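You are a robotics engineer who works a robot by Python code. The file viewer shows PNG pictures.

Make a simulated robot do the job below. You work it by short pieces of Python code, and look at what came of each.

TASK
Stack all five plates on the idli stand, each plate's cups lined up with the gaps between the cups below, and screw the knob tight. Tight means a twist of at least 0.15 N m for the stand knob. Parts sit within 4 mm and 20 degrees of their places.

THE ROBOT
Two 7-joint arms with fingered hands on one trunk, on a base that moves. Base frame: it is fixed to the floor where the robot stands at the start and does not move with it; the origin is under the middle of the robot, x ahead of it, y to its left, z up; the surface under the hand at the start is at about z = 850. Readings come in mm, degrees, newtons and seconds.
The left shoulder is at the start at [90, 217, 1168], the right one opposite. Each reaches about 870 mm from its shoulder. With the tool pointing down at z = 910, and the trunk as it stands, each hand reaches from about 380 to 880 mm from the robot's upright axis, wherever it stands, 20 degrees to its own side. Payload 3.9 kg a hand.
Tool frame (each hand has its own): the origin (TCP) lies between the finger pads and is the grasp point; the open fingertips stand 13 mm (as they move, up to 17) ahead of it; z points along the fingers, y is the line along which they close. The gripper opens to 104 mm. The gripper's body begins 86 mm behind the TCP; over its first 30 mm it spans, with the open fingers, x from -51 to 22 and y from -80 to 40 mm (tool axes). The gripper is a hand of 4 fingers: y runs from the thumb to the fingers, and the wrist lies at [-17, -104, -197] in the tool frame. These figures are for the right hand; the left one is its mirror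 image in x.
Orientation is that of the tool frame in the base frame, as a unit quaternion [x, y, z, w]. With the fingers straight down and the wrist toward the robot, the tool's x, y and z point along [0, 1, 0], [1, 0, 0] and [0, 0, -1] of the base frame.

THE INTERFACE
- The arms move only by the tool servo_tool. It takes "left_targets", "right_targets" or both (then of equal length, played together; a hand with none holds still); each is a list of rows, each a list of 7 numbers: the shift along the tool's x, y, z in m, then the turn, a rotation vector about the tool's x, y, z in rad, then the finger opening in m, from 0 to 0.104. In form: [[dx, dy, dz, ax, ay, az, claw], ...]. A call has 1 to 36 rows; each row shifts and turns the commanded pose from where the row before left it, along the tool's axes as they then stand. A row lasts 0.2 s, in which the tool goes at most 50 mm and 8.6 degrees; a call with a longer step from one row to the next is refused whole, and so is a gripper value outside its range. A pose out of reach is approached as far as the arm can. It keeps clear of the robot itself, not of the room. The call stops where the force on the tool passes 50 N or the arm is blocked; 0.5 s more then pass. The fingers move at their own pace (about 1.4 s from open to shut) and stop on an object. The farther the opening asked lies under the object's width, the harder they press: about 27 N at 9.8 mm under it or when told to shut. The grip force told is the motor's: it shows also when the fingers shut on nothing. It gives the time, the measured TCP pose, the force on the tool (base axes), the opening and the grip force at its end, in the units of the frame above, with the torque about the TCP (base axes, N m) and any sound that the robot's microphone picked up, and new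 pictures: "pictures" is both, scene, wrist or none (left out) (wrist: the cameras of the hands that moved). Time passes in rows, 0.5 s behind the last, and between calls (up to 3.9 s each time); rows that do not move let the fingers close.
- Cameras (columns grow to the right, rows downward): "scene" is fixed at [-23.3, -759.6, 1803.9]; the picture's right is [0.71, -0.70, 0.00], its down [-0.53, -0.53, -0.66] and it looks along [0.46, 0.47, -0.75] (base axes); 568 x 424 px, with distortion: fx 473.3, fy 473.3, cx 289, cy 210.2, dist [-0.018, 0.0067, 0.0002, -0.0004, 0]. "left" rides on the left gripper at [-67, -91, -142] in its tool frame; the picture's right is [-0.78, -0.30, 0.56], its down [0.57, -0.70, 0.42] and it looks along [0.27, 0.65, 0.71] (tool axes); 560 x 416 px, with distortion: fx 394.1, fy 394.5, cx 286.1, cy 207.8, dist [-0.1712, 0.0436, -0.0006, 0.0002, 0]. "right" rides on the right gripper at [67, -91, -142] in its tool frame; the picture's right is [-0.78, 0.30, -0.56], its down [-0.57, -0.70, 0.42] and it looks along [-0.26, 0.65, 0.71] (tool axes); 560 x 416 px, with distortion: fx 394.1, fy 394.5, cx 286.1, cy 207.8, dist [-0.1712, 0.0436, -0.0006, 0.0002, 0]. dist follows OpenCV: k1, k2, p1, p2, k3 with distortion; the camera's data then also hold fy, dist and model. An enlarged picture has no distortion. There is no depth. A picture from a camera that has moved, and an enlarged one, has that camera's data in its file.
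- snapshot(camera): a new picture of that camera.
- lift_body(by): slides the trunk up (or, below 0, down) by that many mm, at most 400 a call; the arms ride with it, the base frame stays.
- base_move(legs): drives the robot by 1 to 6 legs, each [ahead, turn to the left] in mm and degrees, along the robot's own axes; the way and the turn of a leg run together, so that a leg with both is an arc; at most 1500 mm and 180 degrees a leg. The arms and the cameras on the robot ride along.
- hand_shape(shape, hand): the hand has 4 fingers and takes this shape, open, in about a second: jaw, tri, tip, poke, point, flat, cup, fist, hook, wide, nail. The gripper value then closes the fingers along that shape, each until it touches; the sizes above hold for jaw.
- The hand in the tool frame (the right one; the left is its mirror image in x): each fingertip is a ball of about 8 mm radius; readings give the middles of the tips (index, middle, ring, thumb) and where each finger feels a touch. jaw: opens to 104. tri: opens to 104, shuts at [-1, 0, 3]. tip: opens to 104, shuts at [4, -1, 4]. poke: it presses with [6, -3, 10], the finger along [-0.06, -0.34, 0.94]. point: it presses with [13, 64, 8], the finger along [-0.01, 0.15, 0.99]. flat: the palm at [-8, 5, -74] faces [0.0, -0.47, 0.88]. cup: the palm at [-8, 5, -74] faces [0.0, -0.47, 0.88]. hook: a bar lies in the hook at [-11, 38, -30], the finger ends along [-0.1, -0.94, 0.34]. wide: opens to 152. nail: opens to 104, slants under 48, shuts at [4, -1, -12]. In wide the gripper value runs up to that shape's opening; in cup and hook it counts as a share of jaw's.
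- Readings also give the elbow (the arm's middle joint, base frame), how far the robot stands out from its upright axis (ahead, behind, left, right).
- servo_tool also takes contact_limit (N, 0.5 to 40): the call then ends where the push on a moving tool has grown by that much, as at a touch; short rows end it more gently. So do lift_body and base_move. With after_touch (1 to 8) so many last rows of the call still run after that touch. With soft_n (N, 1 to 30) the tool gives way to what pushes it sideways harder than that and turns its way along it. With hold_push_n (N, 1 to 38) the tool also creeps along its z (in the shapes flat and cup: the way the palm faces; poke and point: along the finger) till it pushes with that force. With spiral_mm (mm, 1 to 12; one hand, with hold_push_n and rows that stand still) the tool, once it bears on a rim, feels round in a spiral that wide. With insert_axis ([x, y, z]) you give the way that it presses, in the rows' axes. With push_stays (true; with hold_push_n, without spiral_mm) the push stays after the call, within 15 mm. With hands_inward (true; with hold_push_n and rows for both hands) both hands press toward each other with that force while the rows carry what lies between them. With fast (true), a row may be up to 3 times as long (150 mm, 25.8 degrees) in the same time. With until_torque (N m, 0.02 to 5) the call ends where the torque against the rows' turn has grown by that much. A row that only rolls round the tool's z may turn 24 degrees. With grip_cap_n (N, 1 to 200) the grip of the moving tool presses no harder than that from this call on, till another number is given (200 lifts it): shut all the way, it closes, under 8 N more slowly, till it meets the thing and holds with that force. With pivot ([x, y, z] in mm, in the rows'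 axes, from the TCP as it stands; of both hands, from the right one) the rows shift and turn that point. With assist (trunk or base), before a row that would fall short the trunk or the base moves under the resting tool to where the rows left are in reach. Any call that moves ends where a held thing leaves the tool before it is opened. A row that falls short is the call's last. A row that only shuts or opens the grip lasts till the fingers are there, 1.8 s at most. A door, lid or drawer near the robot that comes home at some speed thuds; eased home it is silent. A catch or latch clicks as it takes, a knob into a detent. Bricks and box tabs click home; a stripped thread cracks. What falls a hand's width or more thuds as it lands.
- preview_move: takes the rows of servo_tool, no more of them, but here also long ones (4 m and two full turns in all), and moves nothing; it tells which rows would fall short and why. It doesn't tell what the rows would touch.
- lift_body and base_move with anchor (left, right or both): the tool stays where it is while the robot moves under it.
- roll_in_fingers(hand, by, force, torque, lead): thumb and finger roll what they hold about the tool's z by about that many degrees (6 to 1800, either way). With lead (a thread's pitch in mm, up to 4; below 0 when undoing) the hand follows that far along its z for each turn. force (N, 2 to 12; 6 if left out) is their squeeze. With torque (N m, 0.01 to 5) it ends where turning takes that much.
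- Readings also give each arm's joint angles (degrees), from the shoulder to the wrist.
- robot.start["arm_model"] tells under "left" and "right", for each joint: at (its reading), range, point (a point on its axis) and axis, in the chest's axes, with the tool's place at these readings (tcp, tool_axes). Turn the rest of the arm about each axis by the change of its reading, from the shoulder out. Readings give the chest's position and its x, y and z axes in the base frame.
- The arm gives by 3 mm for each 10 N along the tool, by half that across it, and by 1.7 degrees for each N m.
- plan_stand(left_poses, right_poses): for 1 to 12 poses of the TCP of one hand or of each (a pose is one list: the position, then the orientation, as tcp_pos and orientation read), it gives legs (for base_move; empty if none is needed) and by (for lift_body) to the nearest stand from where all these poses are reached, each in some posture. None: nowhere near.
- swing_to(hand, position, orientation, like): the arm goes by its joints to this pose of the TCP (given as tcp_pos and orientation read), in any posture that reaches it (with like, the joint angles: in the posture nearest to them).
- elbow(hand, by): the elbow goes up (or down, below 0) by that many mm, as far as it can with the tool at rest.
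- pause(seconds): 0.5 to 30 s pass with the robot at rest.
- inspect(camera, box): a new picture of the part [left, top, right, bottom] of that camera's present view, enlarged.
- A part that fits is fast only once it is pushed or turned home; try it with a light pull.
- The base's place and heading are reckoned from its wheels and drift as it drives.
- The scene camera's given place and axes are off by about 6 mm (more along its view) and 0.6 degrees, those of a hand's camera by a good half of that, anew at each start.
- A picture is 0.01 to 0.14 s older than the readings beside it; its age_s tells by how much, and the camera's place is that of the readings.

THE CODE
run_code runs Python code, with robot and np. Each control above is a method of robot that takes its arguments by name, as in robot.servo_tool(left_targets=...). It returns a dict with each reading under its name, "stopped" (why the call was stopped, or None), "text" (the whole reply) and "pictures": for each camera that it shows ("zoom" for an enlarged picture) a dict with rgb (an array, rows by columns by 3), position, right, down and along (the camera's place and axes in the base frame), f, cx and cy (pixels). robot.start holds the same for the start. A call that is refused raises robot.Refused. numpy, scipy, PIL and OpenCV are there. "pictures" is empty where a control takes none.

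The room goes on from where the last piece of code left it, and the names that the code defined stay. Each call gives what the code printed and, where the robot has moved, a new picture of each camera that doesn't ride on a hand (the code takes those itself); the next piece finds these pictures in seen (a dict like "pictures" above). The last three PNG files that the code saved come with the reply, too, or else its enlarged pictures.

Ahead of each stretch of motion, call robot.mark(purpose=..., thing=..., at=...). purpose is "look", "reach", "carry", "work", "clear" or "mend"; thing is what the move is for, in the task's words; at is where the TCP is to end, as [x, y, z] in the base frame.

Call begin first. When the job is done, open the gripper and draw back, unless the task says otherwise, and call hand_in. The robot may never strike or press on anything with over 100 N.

Request:
begin()

```text
The code runs in /workdir/runs/start0.
time: 0.0
left_tcp_pos: [603.9, 61.7, 1085.3]
left_orientation: [0.707, 0.707, 0.0, 0.0]
left_force: [-0.3, 0.4, -0.3]
left_moment: [0.02, -0.04, 0.03]
left_grip_width: 103.7
left_grasp_force: 0.0
left_shape: jaw
left_fingertips: [[-11.6, 59.2, 3.1], [10.7, 60.4, 3.5], [35.4, 59.1, 0.0], [-0.3, -60.5, 1.2]]
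left_joint angles: [93.8, 58.4, -68.2, 91.8, -105.6, 78.8, -124.6]
left_elbow: [326.4, 369.9, 1245.1]
right_tcp_pos: [424.8, -431.6, 1161.7]
right_orientation: [0.707, 0.707, 0.0, 0.0]
right_force: [0.3, -0.3, -0.3]
right_moment: [0.0, -0.02, -0.02]
right_grip_width: 103.6
right_grasp_force: 0.1
right_shape: jaw
right_fingertips: [[12.1, 58.6, 3.2], [-11.4, 59.5, 4.0], [-34.8, 59.3, -0.3], [0.0, -59.4, 2.1]]
right_joint angles: [15.0, 65.4, 38.4, 125.7, 76.1, -114.5, 23.4]
right_elbow: [144.0, -489.8, 1057.8]
trunk travel left (down, up): [-600.0, 340.0]
robot x, y, heading: [-2.2, -0.1, 0.2]
stands out: [681.0, 235.0, 437.0, 565.0]
chest position: [-0.8, -0.3, 1147.1]
chest axes: [[1.0, 0.0, -0.0002], [0.0, 1.0, 0.0001], [0.0002, -0.0001, 1.0]]
at 0 s; pictures: scene
```

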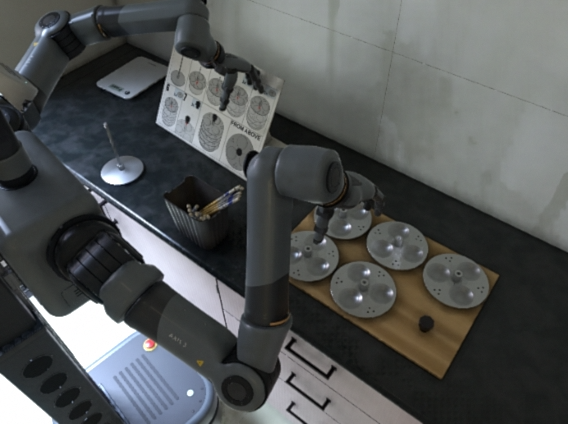

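```python
from PIL import Image
import cv2, json
def save(p,name,s=1):
    im=Image.fromarray(p['rgb'])
    if s!=1: im=im.resize((int(im.width*s),int(im.height*s)),Image.LANCZOS)
    im.save(name)
print(robot.start.keys())
print(json.dumps(robot.start['arm_model']))
for k,v in robot.start['pictures'].items():
    print(k,{a:b for a,b in v.items() if a!='rgb'})
z1=robot.inspect(camera='scene',box=[150,40,290,180]); save(z1['pictures']['zoom'],'z1.png')
z2=robot.inspect(camera='scene',box=[280,190,510,380]); save(z2['pictures']['zoom'],'z2.png')
z3=robot.inspect(camera='scene',box=[80,110,170,200]); save(z3['pictures']['zoom'],'z3.png')
print(z1['text']); print({a:b for a,b in z1['pictures']['zoom'].items() if a!='rgb'}, z1['pictures']['zoom']['rgb'].shape)
```

```text
dict_keys(['stopped', 'text', 'time', 'left_tcp_pos', 'left_orientation', 'left_force', 'left_moment', 'left_grip_width', 'left_grasp_force', 'left_shape', 'left_fingertips', 'left_joint angles', 'left_elbow', 'right_tcp_pos', 'right_orientation', 'right_force', 'right_moment', 'right_grip_width', 'right_grasp_force', 'right_shape', 'right_fingertips', 'right_joint angles', 'right_elbow', 'trunk travel left (down, up)', 'robot x, y, heading', 'stands out', 'chest position', 'chest axes', 'pictures', 'arm_model'])
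{"left": {"at": [93.84, 58.42, -68.17, 91.81, -105.6, 78.79, -124.56], "range": [[-66.0, 170.0], [-23.0, 147.0], [-147.0, 147.0], [2.0, 144.0], [-164.0, 164.0], [-115.0, 115.0], [-172.0, 172.0]], "point": [[69.8, 153.6, 0.1], [90.3, 216.7, 21.0], [155.4, 270.0, 42.1], [324.7, 371.0, 96.9], [408.8, 300.4, 123.9], [498.5, 78.3, 135.0], [531.6, 78.3, 91.1]], "axis": [[0.0001, -0.9554, -0.2954], [-0.0672, -0.2948, 0.9532], [-0.7503, -0.6148, -0.243], [0.307, 0.0016, -0.9517], [-0.5614, 0.8078, -0.1798], [0.6576, 0.5674, 0.4957], [-0.6019, -0.0001, 0.7986]], "slides": [false, false, false, false, false, false, false], "tcp": [602.9, 61.5, -61.5], "tool_axes": [[-0.0002, 1.0, -0.0001], [1.0, 0.0002, 0.0001], [0.0001, -0.0001, -1.0]]}, "right": {"at": [15.02, 65.36, 38.39, 125.69, 76.12, -114.55, 23.38], "range": [[-66.0, 170.0], [-23.0, 147.0], [-147.0, 147.0], [2.0, 144.0], [-164.0, 164.0], [-115.0, 115.0], [-172.0, 172.0]], "point": [[69.8, -153.4, 0.1], [75.1, -222.7, 0.8], [90.1, -301.0, -33.5], [144.1, -489.7, -91.3], [204.8, -475.7, 3.0], [320.8, -448.5, 211.1], [353.9, -448.5, 167.2]], "axis": [[-0.0001, -0.9553, 0.2956], [-0.9658, -0.0766, -0.2477], [0.1729, -0.9022, -0.3951], [-0.7512, -0.3802, 0.5396], [0.4165, 0.3611, 0.8343], [0.3169, -0.9179, 0.239], [0.602, 0.0, -0.7985]], "slides": [false, false, false, false, false, false, false], "tcp": [425.3, -431.7, 14.6], "tool_axes": [[0.0, 1.0, 0.0], [1.0, 0.0, 0.0002], [0.0002, 0.0, -1.0]]}}
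scene {'position': array([ -23.3, -759.6, 1803.9]), 'right': array([ 0.7134, -0.7008,  0.    ]), 'down': array([-0.525 , -0.5344, -0.6625]), 'along': array([ 0.4643,  0.4726, -0.7491]), 'f': 473.3, 'cx': 289.0, 'cy': 210.2, 'fy': 473.3, 'dist': array([-0.018 ,  0.0067,  0.0002, -0.0004,  0.    ]), 'model': 'radial', 'age_s': 0.042}
right {'position': array([ 336.2, -363.8, 1303.2]), 'right': array([ 0.2967, -0.7755,  0.5574]), 'down': array([-0.7006, -0.5734, -0.4248]), 'along': array([ 0.6489, -0.2644, -0.7134]), 'f': 394.1, 'cx': 286.1, 'cy': 207.8, 'fy': 394.5, 'dist': array([-0.1712,  0.0436, -0.0006,  0.0002,  0.    ]), 'model': 'radial', 'age_s': 0.024}
left {'position': array([ 514.2,   -4.1, 1227.9]), 'right': array([-0.296 , -0.7765, -0.5563]), 'down': array([-0.7019,  0.5719, -0.4246]), 'along': array([ 0.6478,  0.2648, -0.7142]), 'f': 394.1, 'cx': 286.1, 'cy': 207.8, 'fy': 394.5, 'dist': array([-0.1712,  0.0436, -0.0006,  0.0002,  0.    ]), 'model': 'radial', 'age_s': 0.032}
3.00 times; it has an f, cx and cy of its own
{'position': array([ -23.3, -759.6, 1803.9]), 'right': array([ 0.7134, -0.7008,  0.    ]), 'down': array([-0.525 , -0.5344, -0.6625]), 'along': array([ 0.4643,  0.4726, -0.7491]), 'f': 1417.8, 'cx': 491.3, 'cy': 511.7, 'age_s': 0.042} (421, 568, 3)
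at 0 s; pictures: z1.png, z2.png, z3.png
```

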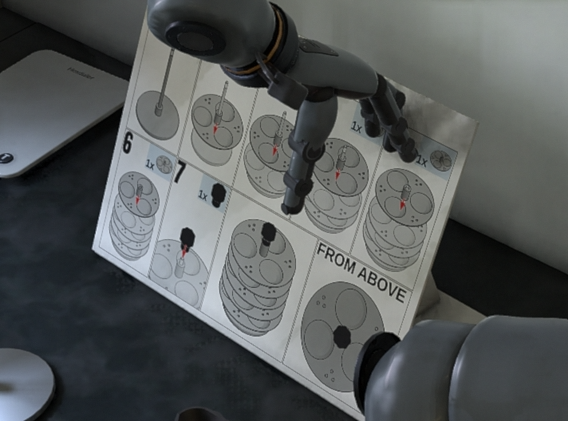

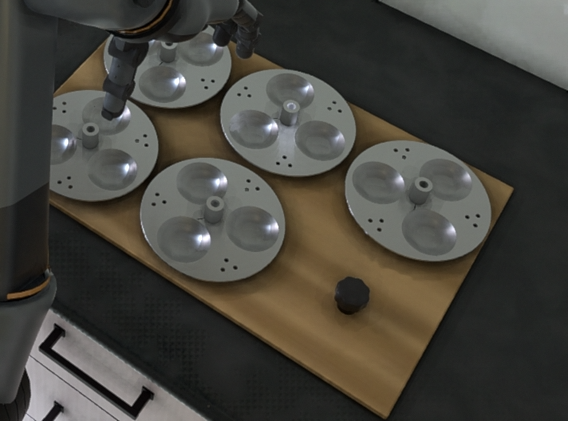

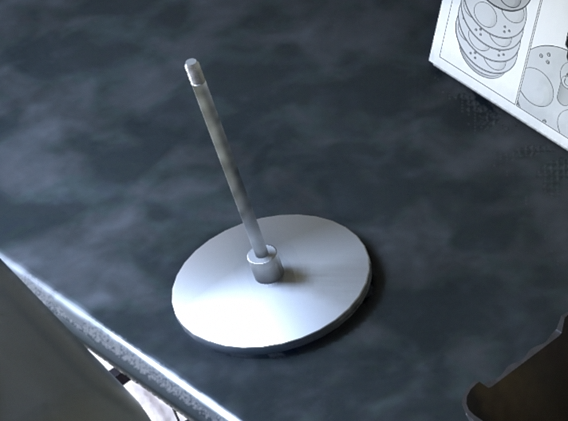

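```python
sl=robot.snapshot(camera='left')['pictures']['left']; sr=robot.snapshot(camera='right')['pictures']['right']
ss=robot.snapshot(camera='scene')['pictures']['scene']
save(sl,'l.png',2); save(sr,'r.png',2); save(ss,'s.png',2)
```

```text
at 0 s; pictures: l.png, r.png, s.png
```

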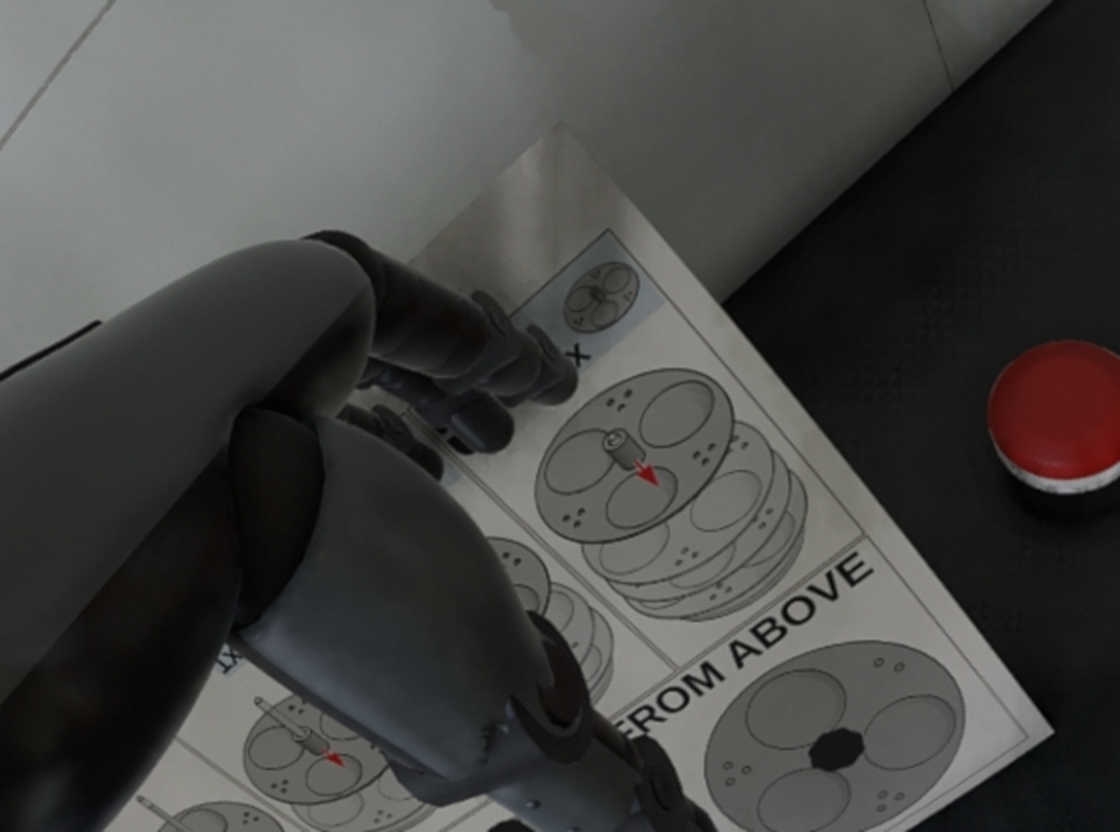

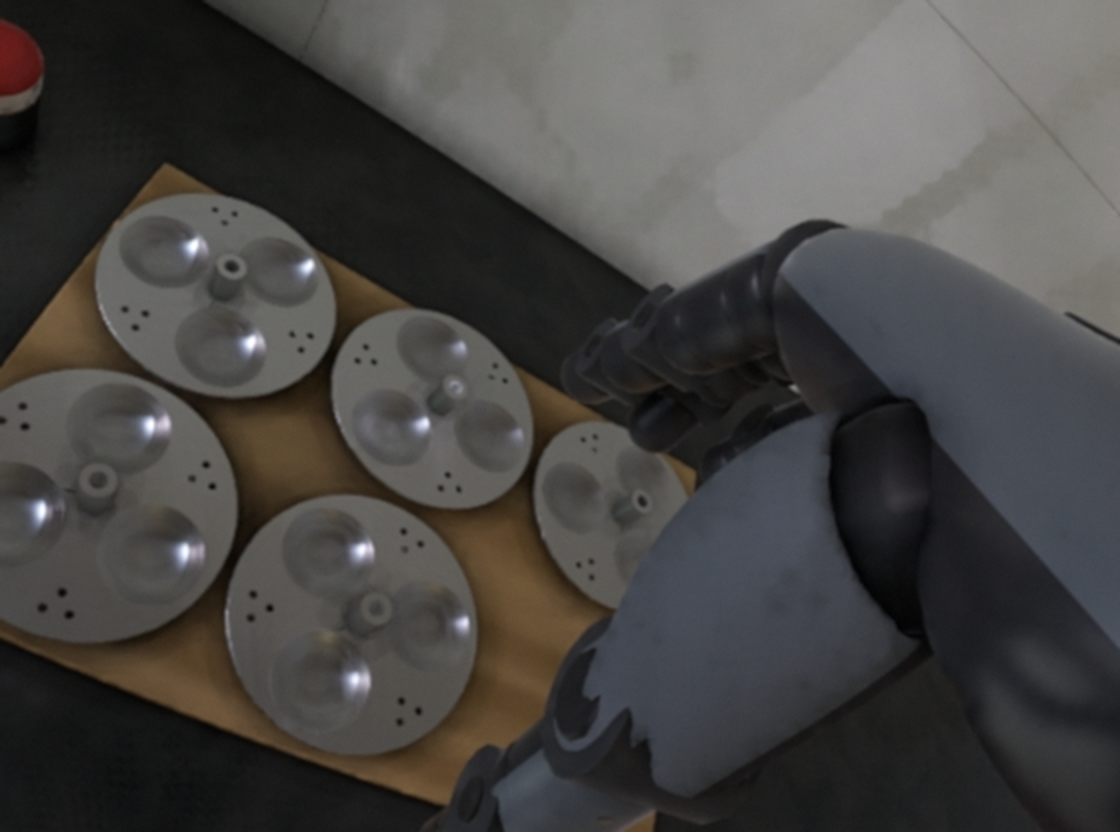

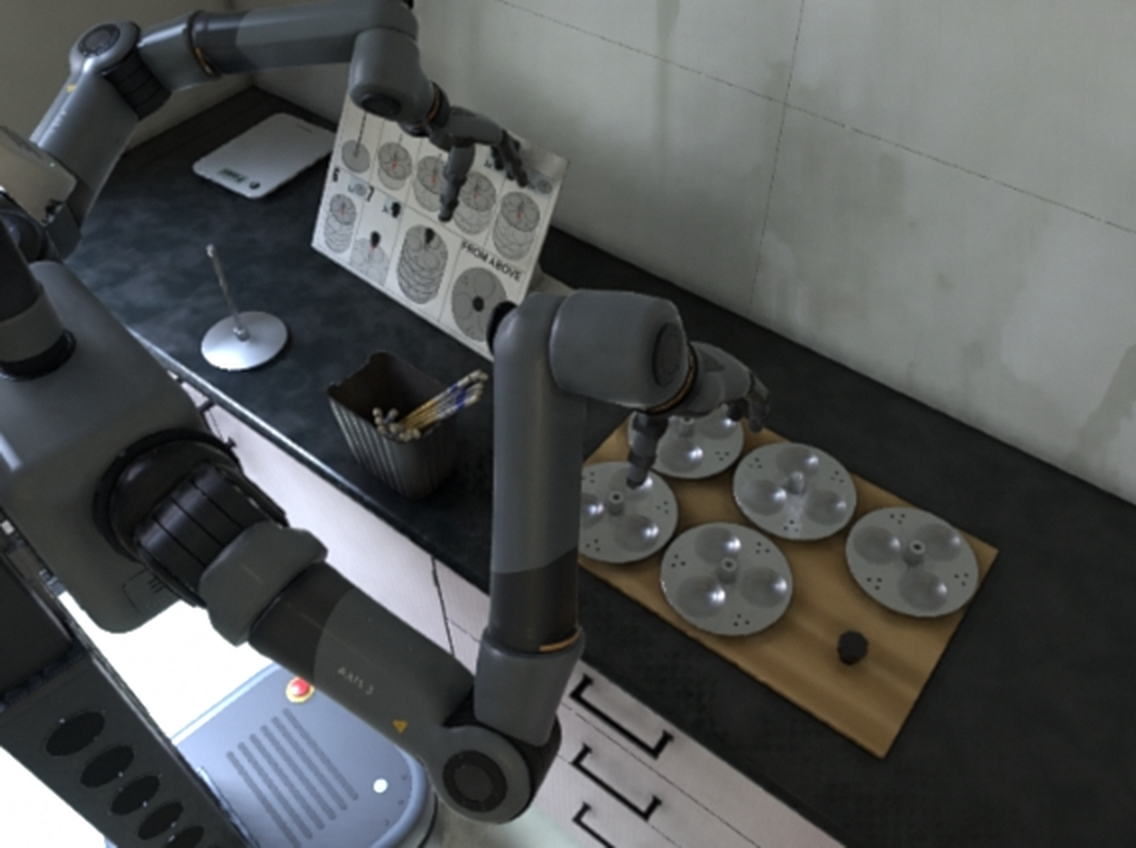

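```python
from scipy.spatial.transform import Rotation as Rot
from scipy.optimize import least_squares
def ray(p,u,v):
    if 'dist' in p and p.get('dist') is not None:
        K=np.array([[p['f'],0,p['cx']],[0,p.get('fy',p['f']),p['cy']],[0,0,1.]])
        xy=cv2.undistortPointsIter(np.array([[[u,v]]],float),K,np.array(p['dist']),None,None,(cv2.TERM_CRITERIA_COUNT|cv2.TERM_CRITERIA_EPS,50,1e-9))[0,0]
    else: xy=[(u-p['cx'])/p['f'],(v-p['cy'])/p['f']]
    d=np.array(p['right'])*xy[0]+np.array(p['down'])*xy[1]+np.array(p['along'])
    return np.array(p['position'],float),d/np.linalg.norm(d)
def onz(p,u,v,z):
    o,d=ray(p,u,v); return o+d*(z-o[2])/d[2]
def proj(p,X):
    X=np.atleast_2d(X)-np.array(p['position']); R=np.array([p['right'],p['down'],p['along']])
    c=X@R.T; x=c[:,0]/c[:,2]; y=c[:,1]/c[:,2]
    if 'dist' in p and p.get('dist') is not None:
        k1,k2,p1,p2,k3=p['dist']; r2=x*x+y*y; s=1+k1*r2+k2*r2*r2+k3*r2**3
        x,y=x*s+2*p1*x*y+p2*(r2+2*x*x), y*s+p1*(r2+2*y*y)+2*p2*x*y
    return np.stack([p['f']*x+p['cx'],p.get('fy',p['f'])*y+p['cy']],1)
def tri(obs):
    A=np.zeros((3,3));b=np.zeros(3);rs=[]
    for p,u,v in obs:
        o,d=ray(p,u,v);M=np.eye(3)-np.outer(d,d);A+=M;b+=M@o;rs.append((o,M))
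    X=np.linalg.solve(A,b)
    return X,[round(float(np.linalg.norm(M@(X-o))),2) for o,M in rs]
def zoom(cam,box,name=None,s=2):
    p=robot.inspect(camera=cam,box=[int(b) for b in box])['pictures']['zoom']
    if name: save(p,name,s)
    return p
np.set_printoptions(precision=2,suppress=True,linewidth=160)
zA=zoom('scene',[410,245,500,315],'z1.png')
zB=zoom('scene',[320,252,410,322],'z2.png')
zK=zoom('scene',[380,290,470,360],'z3.png')
```

```text
at 0 s; pictures: z1.png, z2.png, z3.png
```

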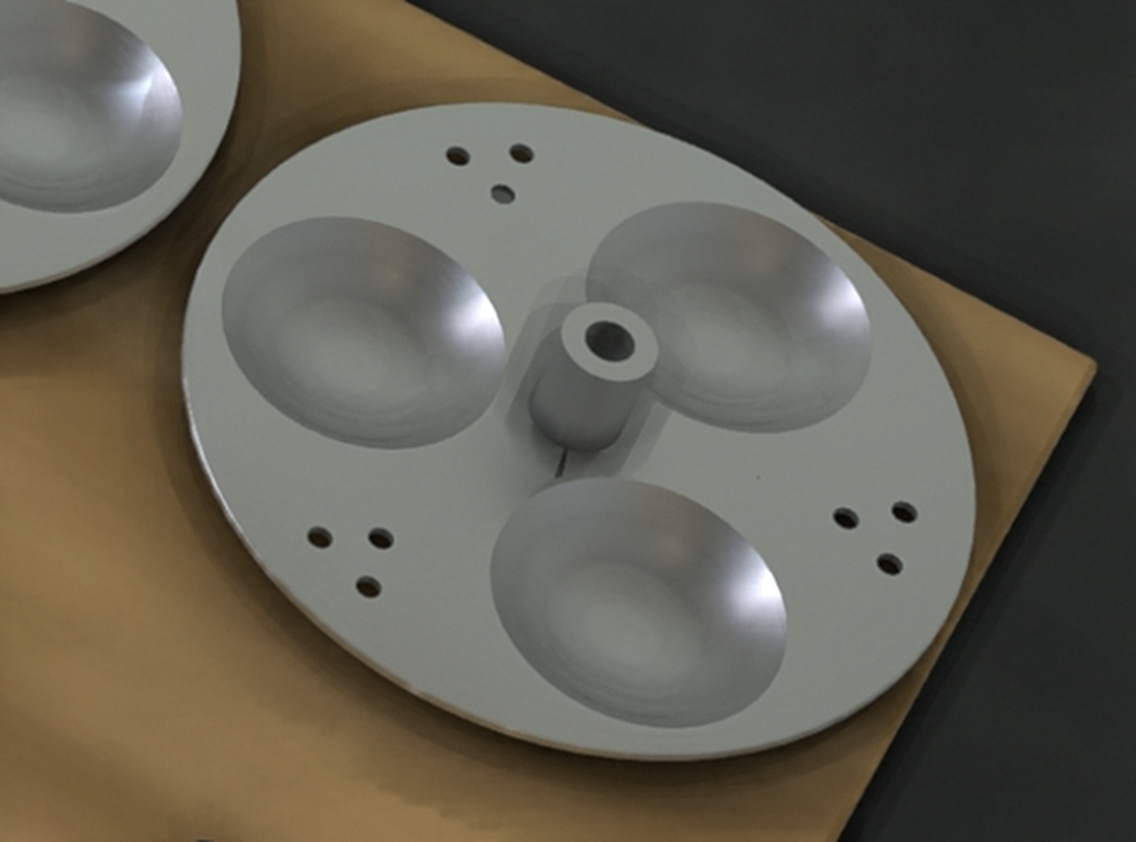

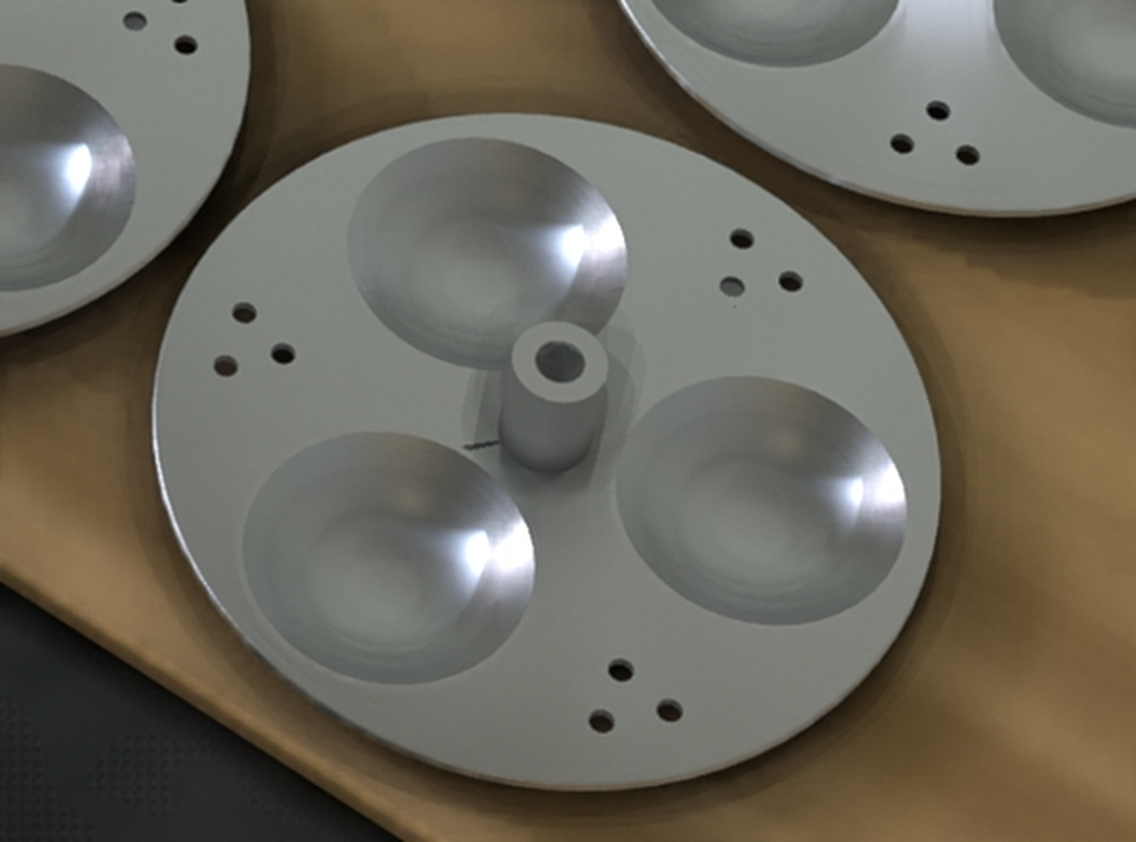

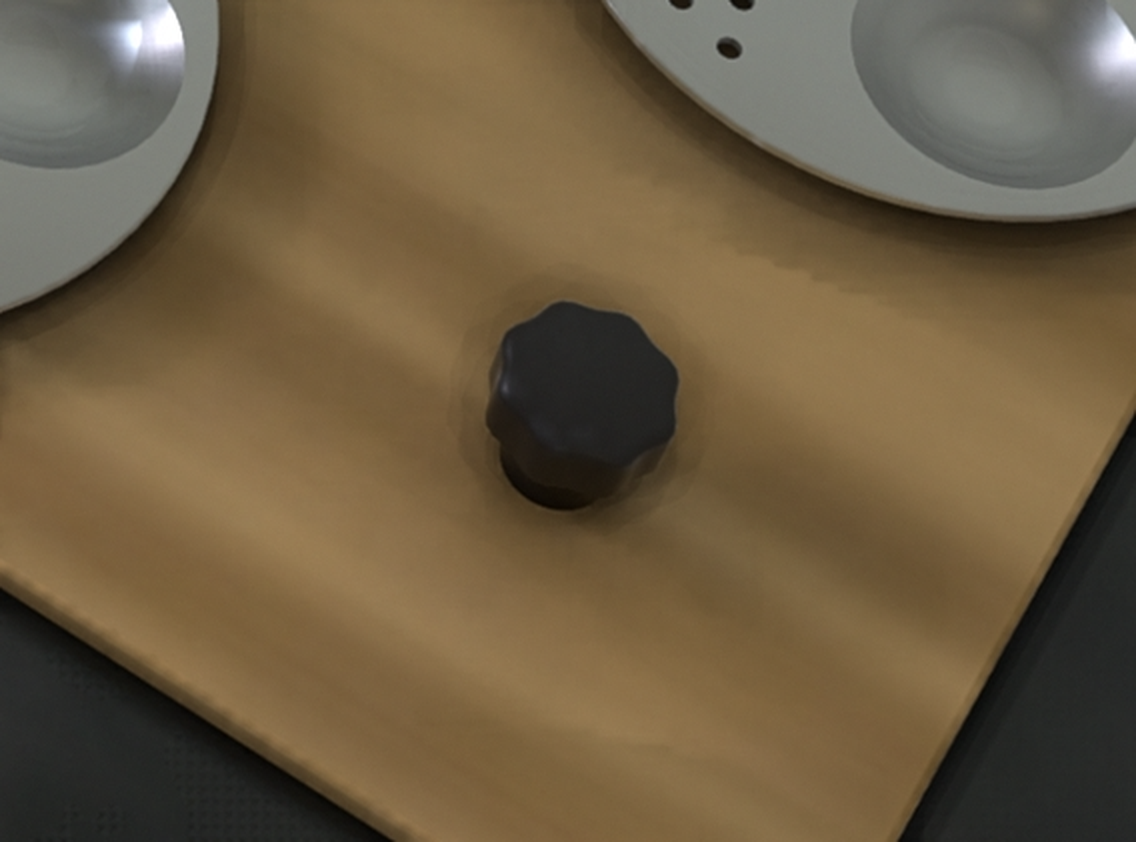

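```python
zC=zoom('scene',[355,210,445,280],'z1.png')
zD=zoom('scene',[270,222,360,292],'z2.png')
zE=zoom('scene',[300,180,390,250],'z3.png')
```

```text
at 0 s; pictures: z1.png, z2.png, z3.png
```

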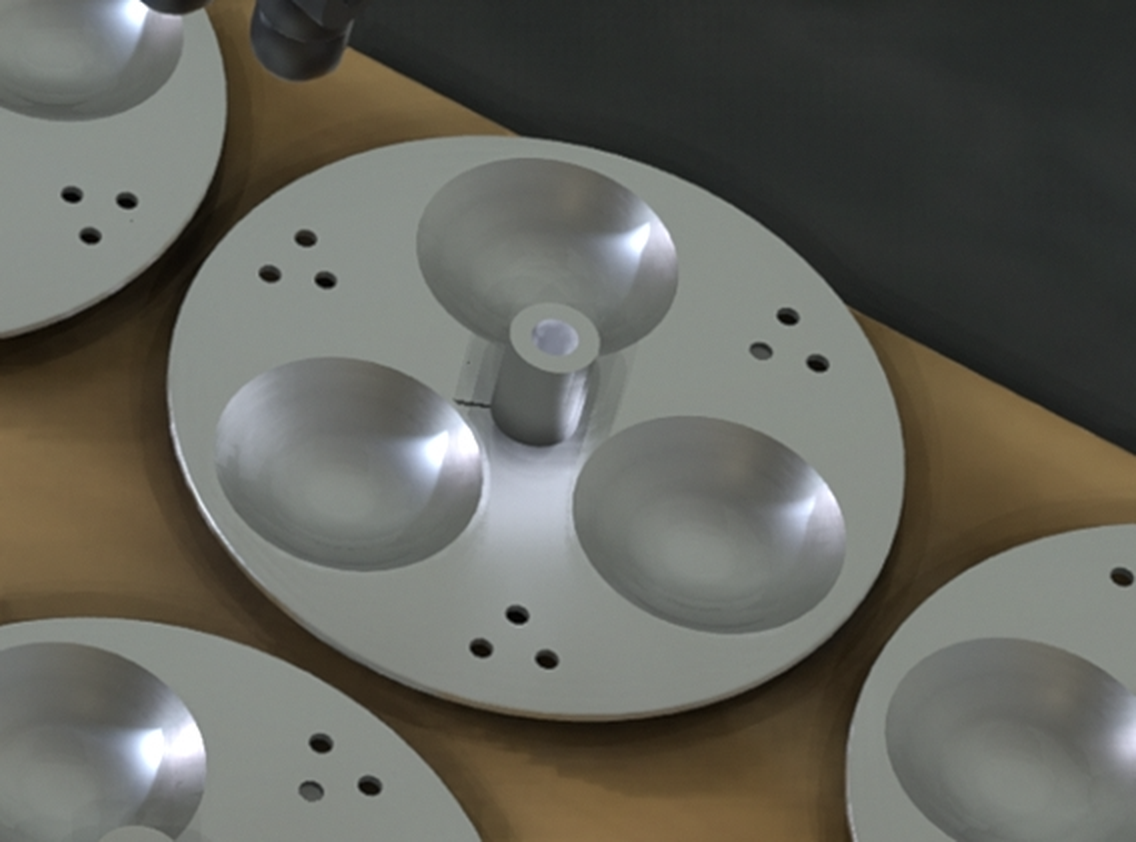

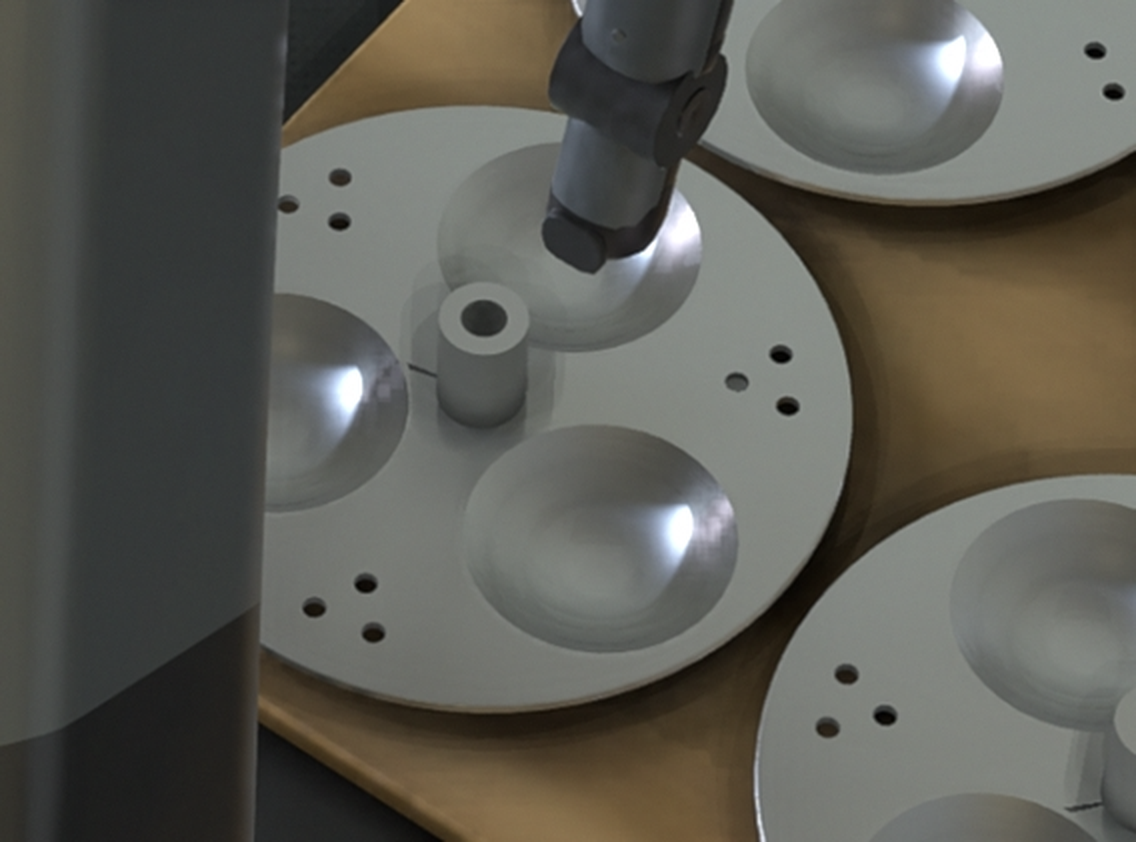

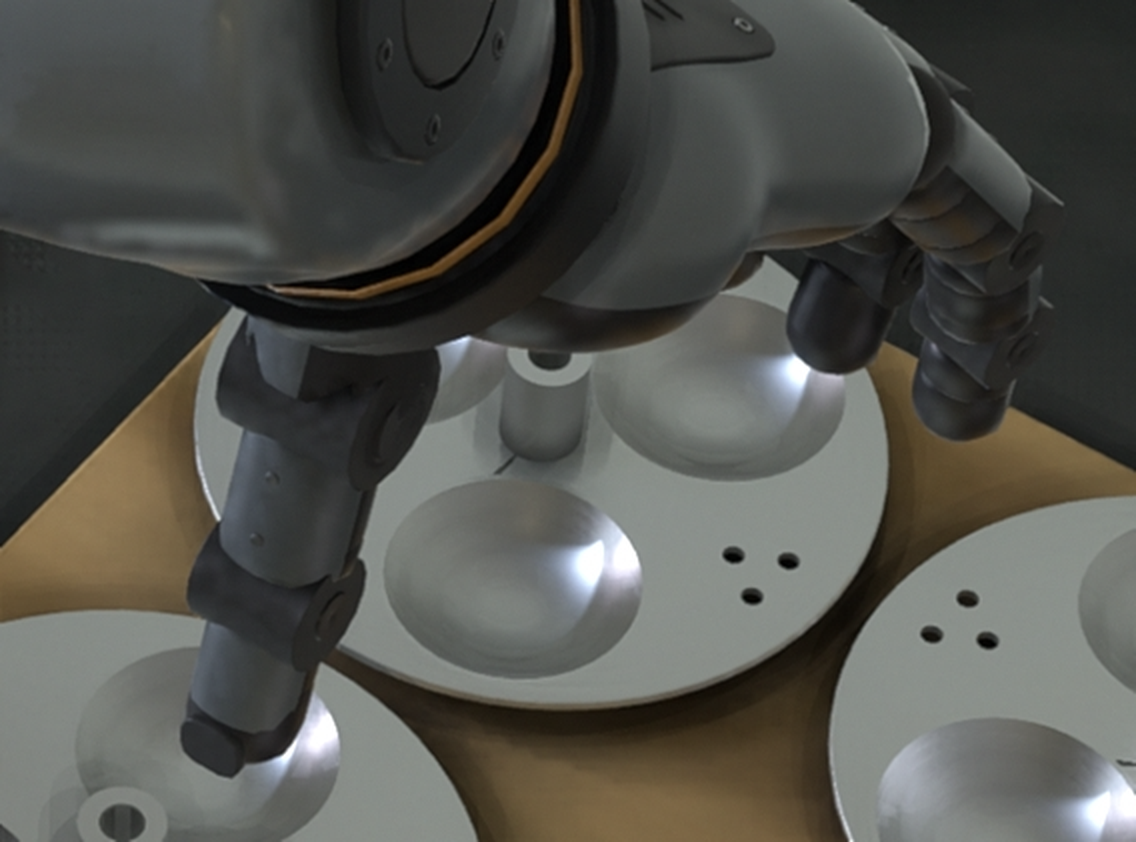

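```python
rB=zoom('right',[85,240,275,382],'z1.png')
rC=zoom('right',[140,140,310,265],'z2.png')
rE=zoom('right',[25,85,195,210],'z3.png')
```

```text
at 0 s; pictures: z1.png, z2.png, z3.png
```

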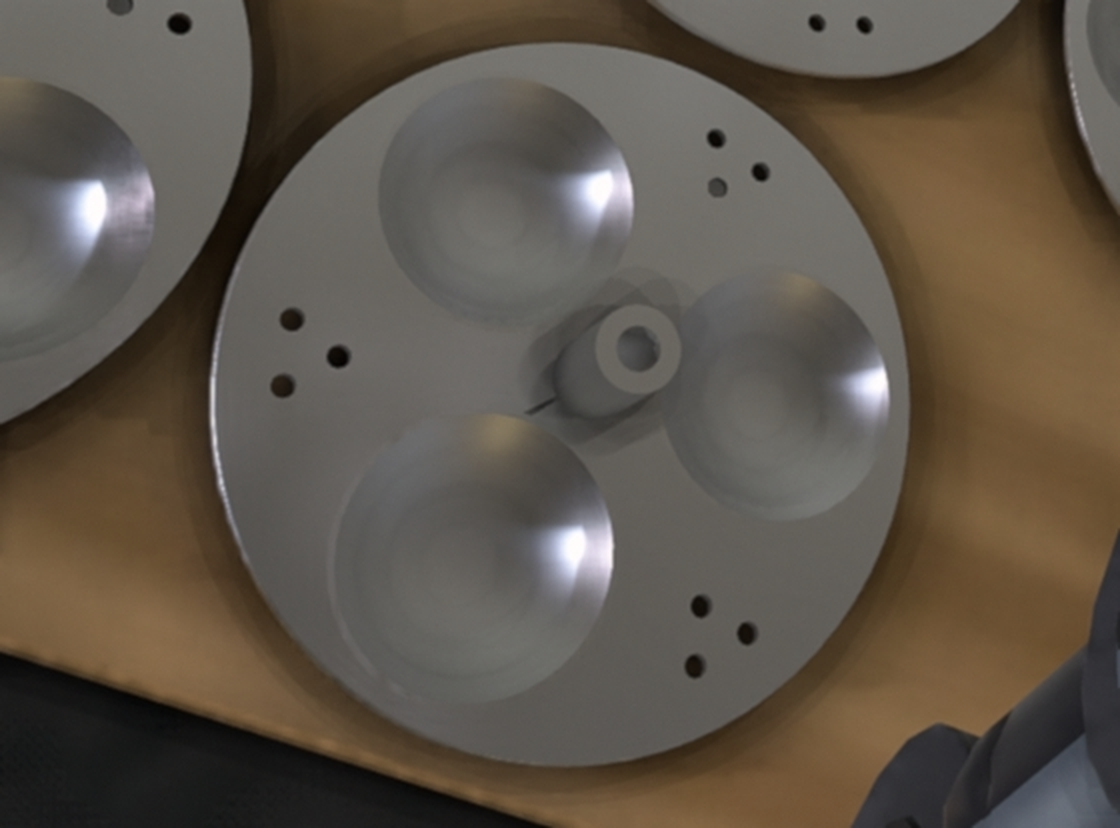

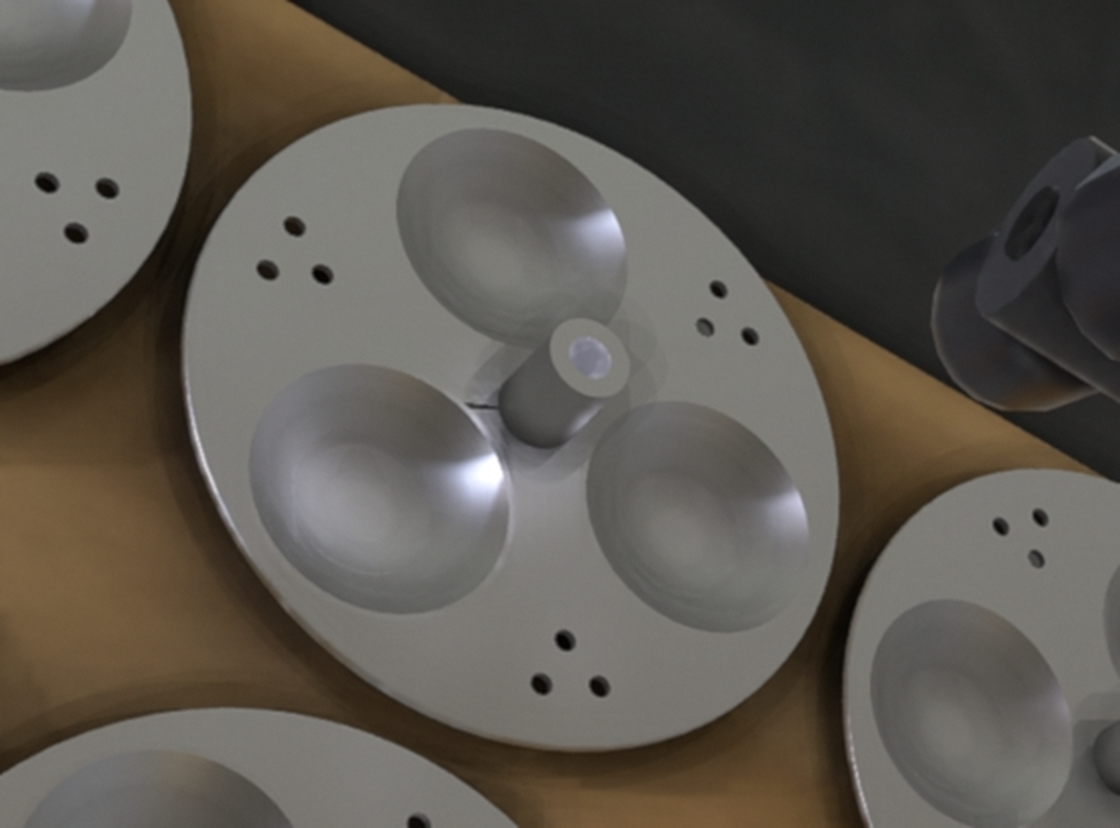

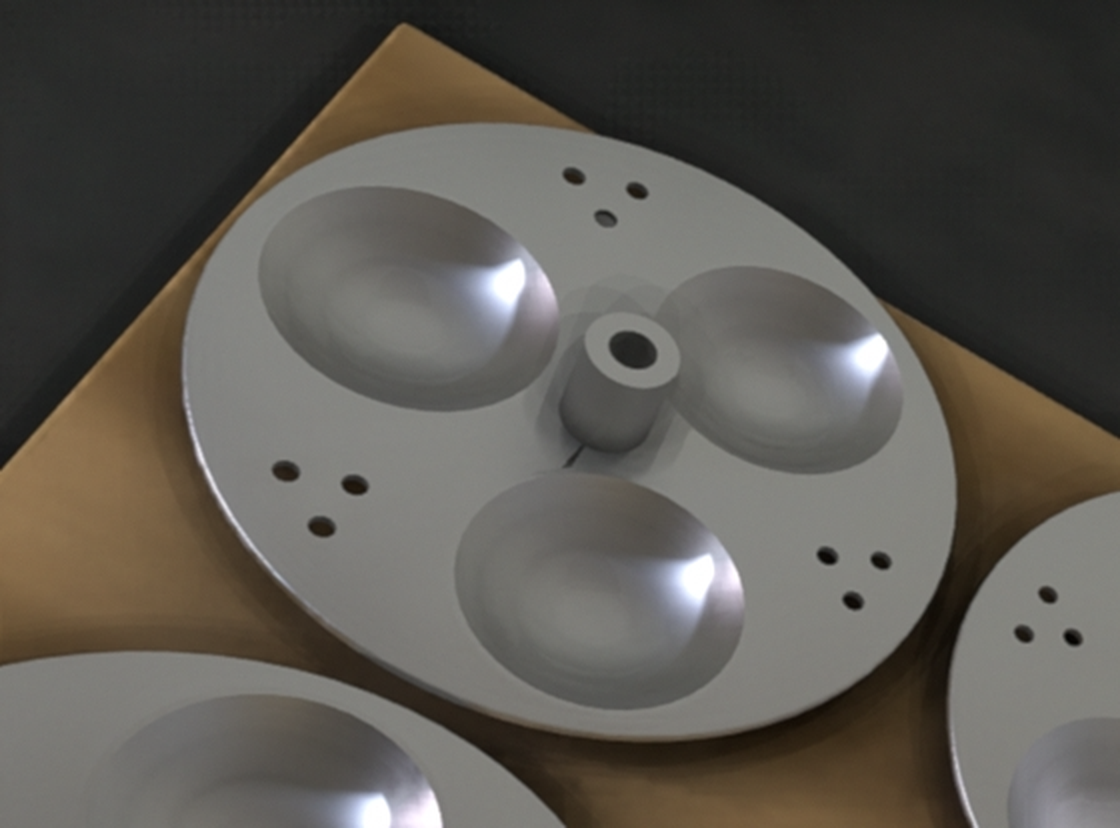

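```python
rD=zoom('right',[0,175,200,325],'z1.png')
rA=zoom('right',[245,200,385,305],'z2.png')
zS=zoom('scene',[75,115,170,190],'z3.png')
```

```text
at 0 s; pictures: z1.png, z2.png, z3.png
```

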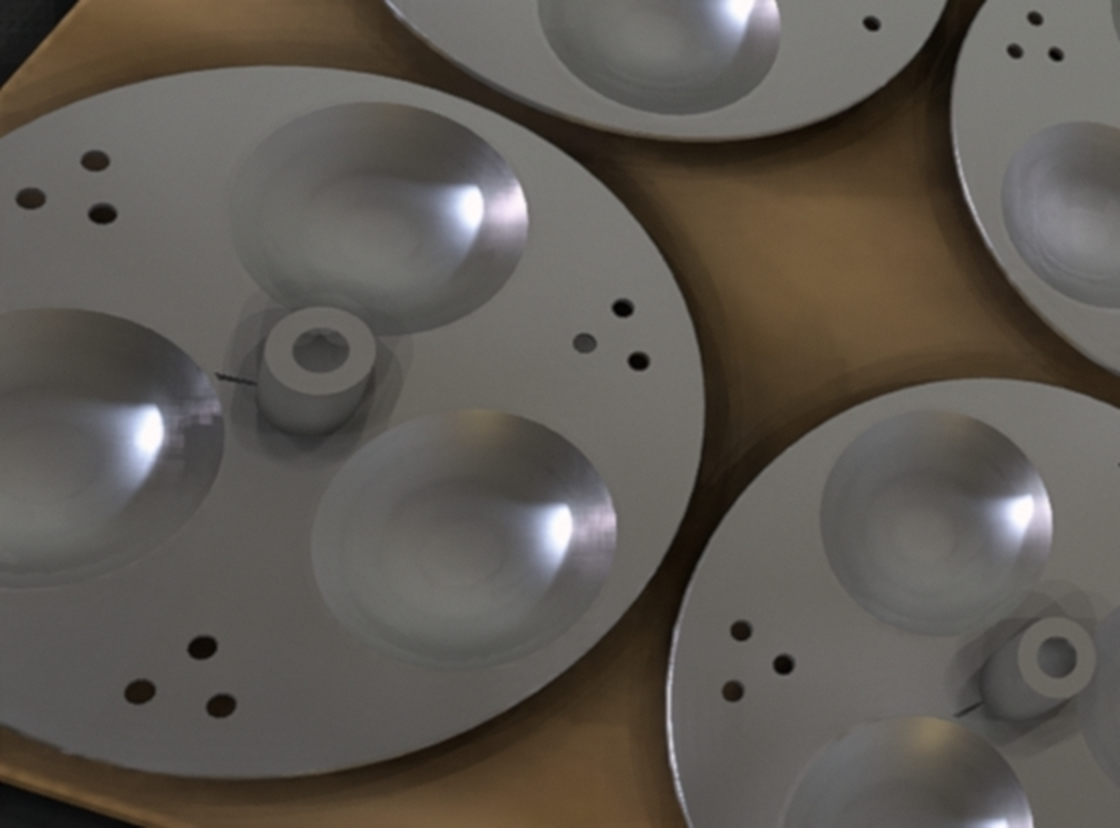

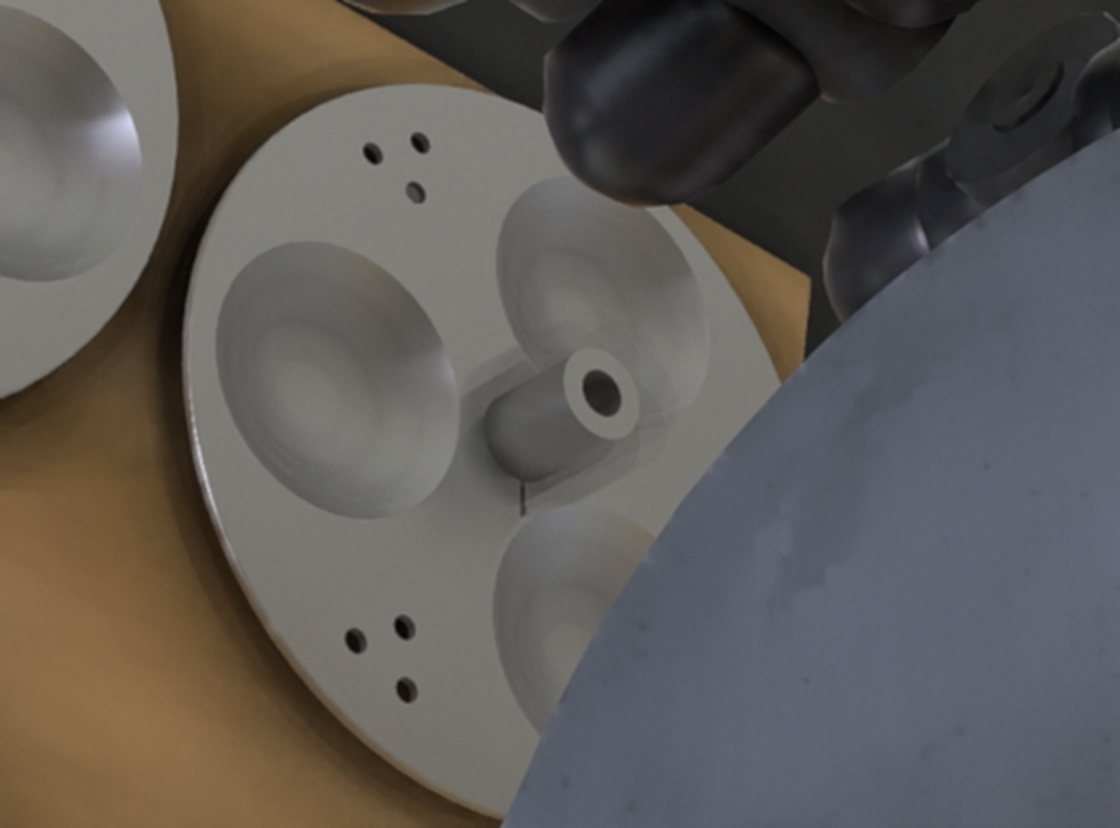

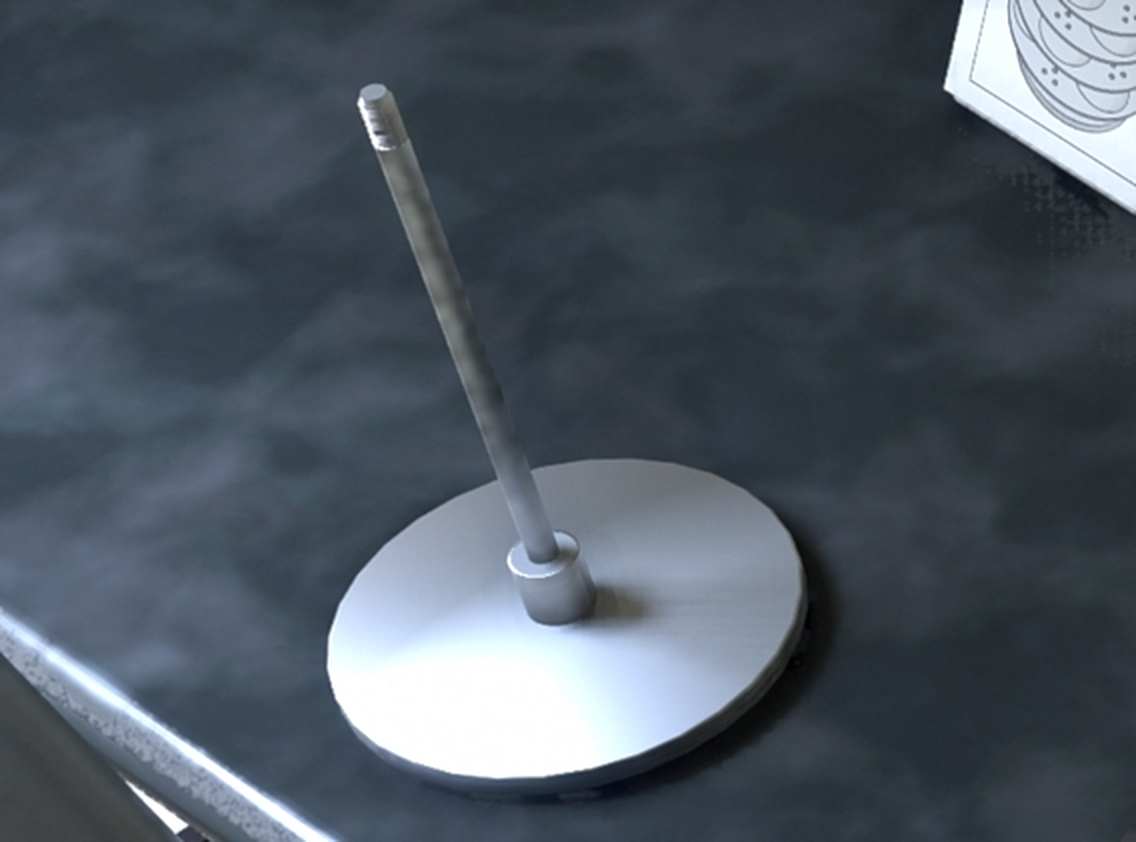

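```python
h=lambda U,V,s=2:((U+0.5)/s-0.5,(V+0.5)/s-0.5)
data={
'A':(zA,[(609,341),(457,155),(521,153),(503,194),(320,537),(381,538),(369,587),(846,518),(904,512),(889,564)],rA,[(601,393),(373,153),(420,143),(415,192),(356,640),(404,627),(406,690),None,None,None]),
'B':(zB,[(559,361),(742,239),(790,281),(732,287),(244,312),(283,353),(226,366),(621,670),(669,710),(601,720)],rB,[(638,348),(716,138),(761,172),(717,187),(292,319),(338,356),(283,385),(700,606),(747,633),(695,666)]),
'C':(zC,[(554,337),(306,238),(269,273),(325,280),(788,316),(761,351),(817,363),(517,615),(481,648),(547,659)],rC,[(589,357),(294,226),(267,270),(322,274),(718,289),(705,327),(750,336),(565,640),(541,684),(599,686)]),
'D':(zD,[(484,318),(340,177),(288,204),(340,221),(781,354),(736,381),(788,406),(366,583),(314,607),(373,632)],rD,[(320,350),(95,160),(31,198),(102,213),(623,308),(584,343),(639,361),(202,647),(140,691),(221,705)]),
'E':(zE,[None,None,None,None,None,None,None,(733,554),(788,561),(752,596)],rE,[(632,349),(574,175),(637,190),(605,218),(286,470),(355,484),(321,526),(827,555),(881,560),(853,600)])}
for k,(p1,a,p2,b) in data.items():
    print(k)
    for x,y in zip(a,b):
        if x and y:
            X,e=tri([(p1,*h(*x)),(p2,*h(*y))]); print('  ',X,e)
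print('stand base',onz(zS,*h(567,618),860), 'r',[onz(zS,*h(*q),860) for q in [(328,660),(805,590),(620,459),(510,778)]])
print('knob',onz(zK,*h(590,382),885))
```

```text
A
   [ 688.07 -596.09  886.67] [0.56, 0.56]
   [ 726.97 -544.6   859.27] [0.33, 0.33]
   [ 736.78 -553.48  859.25] [0.31, 0.31]
   [ 725.52 -556.52  858.93] [0.37, 0.37]
   [ 627.93 -577.04  860.9 ] [1.29, 1.29]
   [ 636.16 -585.45  860.95] [1.24, 1.24]
   [ 624.97 -590.03  861.09] [1.36, 1.36]
B
   [ 512.88 -456.41  884.3 ] [2.68, 2.68]
   [ 578.31 -454.74  856.08] [2.1, 2.1]
   [ 576.35 -468.09  857.5 ] [2.06, 2.06]
   [ 567.43 -460.59  856.63] [2.2, 2.2]
   [ 492.28 -396.21  857.71] [3.5, 3.5]
   [ 490.38 -408.05  858.03] [3.52, 3.52]
   [ 480.07 -402.08  858.11] [3.63, 3.63]
   [ 481.38 -500.23  861.29] [3.13, 3.13]
   [ 480.96 -512.08  862.01] [2.98, 2.98]
   [ 469.92 -504.53  862.46] [3.15, 3.15]
C
   [ 679.17 -433.27  879.17] [0.64, 0.64]
   [ 686.53 -368.05  847.73] [0.86, 0.86]
   [ 672.25 -368.92  848.6 ] [1.08, 1.08]
   [ 679.19 -378.75  849.12] [0.88, 0.88]
   [ 738.69 -455.89  854.39] [0.22, 0.22]
   [ 726.51 -457.49  854.55] [0.32, 0.32]
   [ 731.7  -467.92  855.45] [0.23, 0.23]
   [ 632.48 -463.18  855.75] [1.42, 1.42]
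   [ 620.22 -463.1   856.02] [1.66, 1.66]
   [ 627.41 -474.24  856.43] [1.56, 1.56]
D
   [ 492.11 -295.03  878.3 ] [4.36, 4.36]
   [ 513.17 -232.37  849.65] [4.84, 4.84]
   [ 498.5  -231.08  852.76] [5.02, 5.02]
   [ 503.67 -241.68  851.55] [4.94, 4.94]
   [ 545.76 -331.93  850.21] [3.33, 3.33]
   [ 533.   -330.48  851.6 ] [3.52, 3.52]
   [ 536.06 -342.4   851.61] [3.36, 3.36]
   [ 438.16 -314.31  860.38] [4.86, 4.86]
   [ 426.28 -311.49  861.63] [4.88, 4.88]
   [ 430.59 -323.89  861.18] [4.76, 4.76]
E
   [ 661.89 -322.61  844.09] [1.31, 1.31]
   [ 668.55 -332.69  845.04] [1.05, 1.05]
   [ 654.98 -333.53  845.02] [1.37, 1.37]
stand base [327.25 283.71 860.  ] r [array([275.4 , 312.91, 860.  ]), array([376.77, 249.72, 860.  ]), array([369.77, 327.25, 860.  ]), array([286.2 , 242.99, 860.  ])]
knob [ 533.45 -615.93  885.  ]
at 0 s; pictures: none, as the robot has not moved
```

```python
zH=zoom('scene',[145,160,275,260],'z1.png')
zI=zoom('scene',[150,85,245,160],'z2.png')
zJ=zoom('scene',[0,150,284,424],'z3.png')
```

```text
at 0 s; pictures: z1.png, z2.png, z3.png
```

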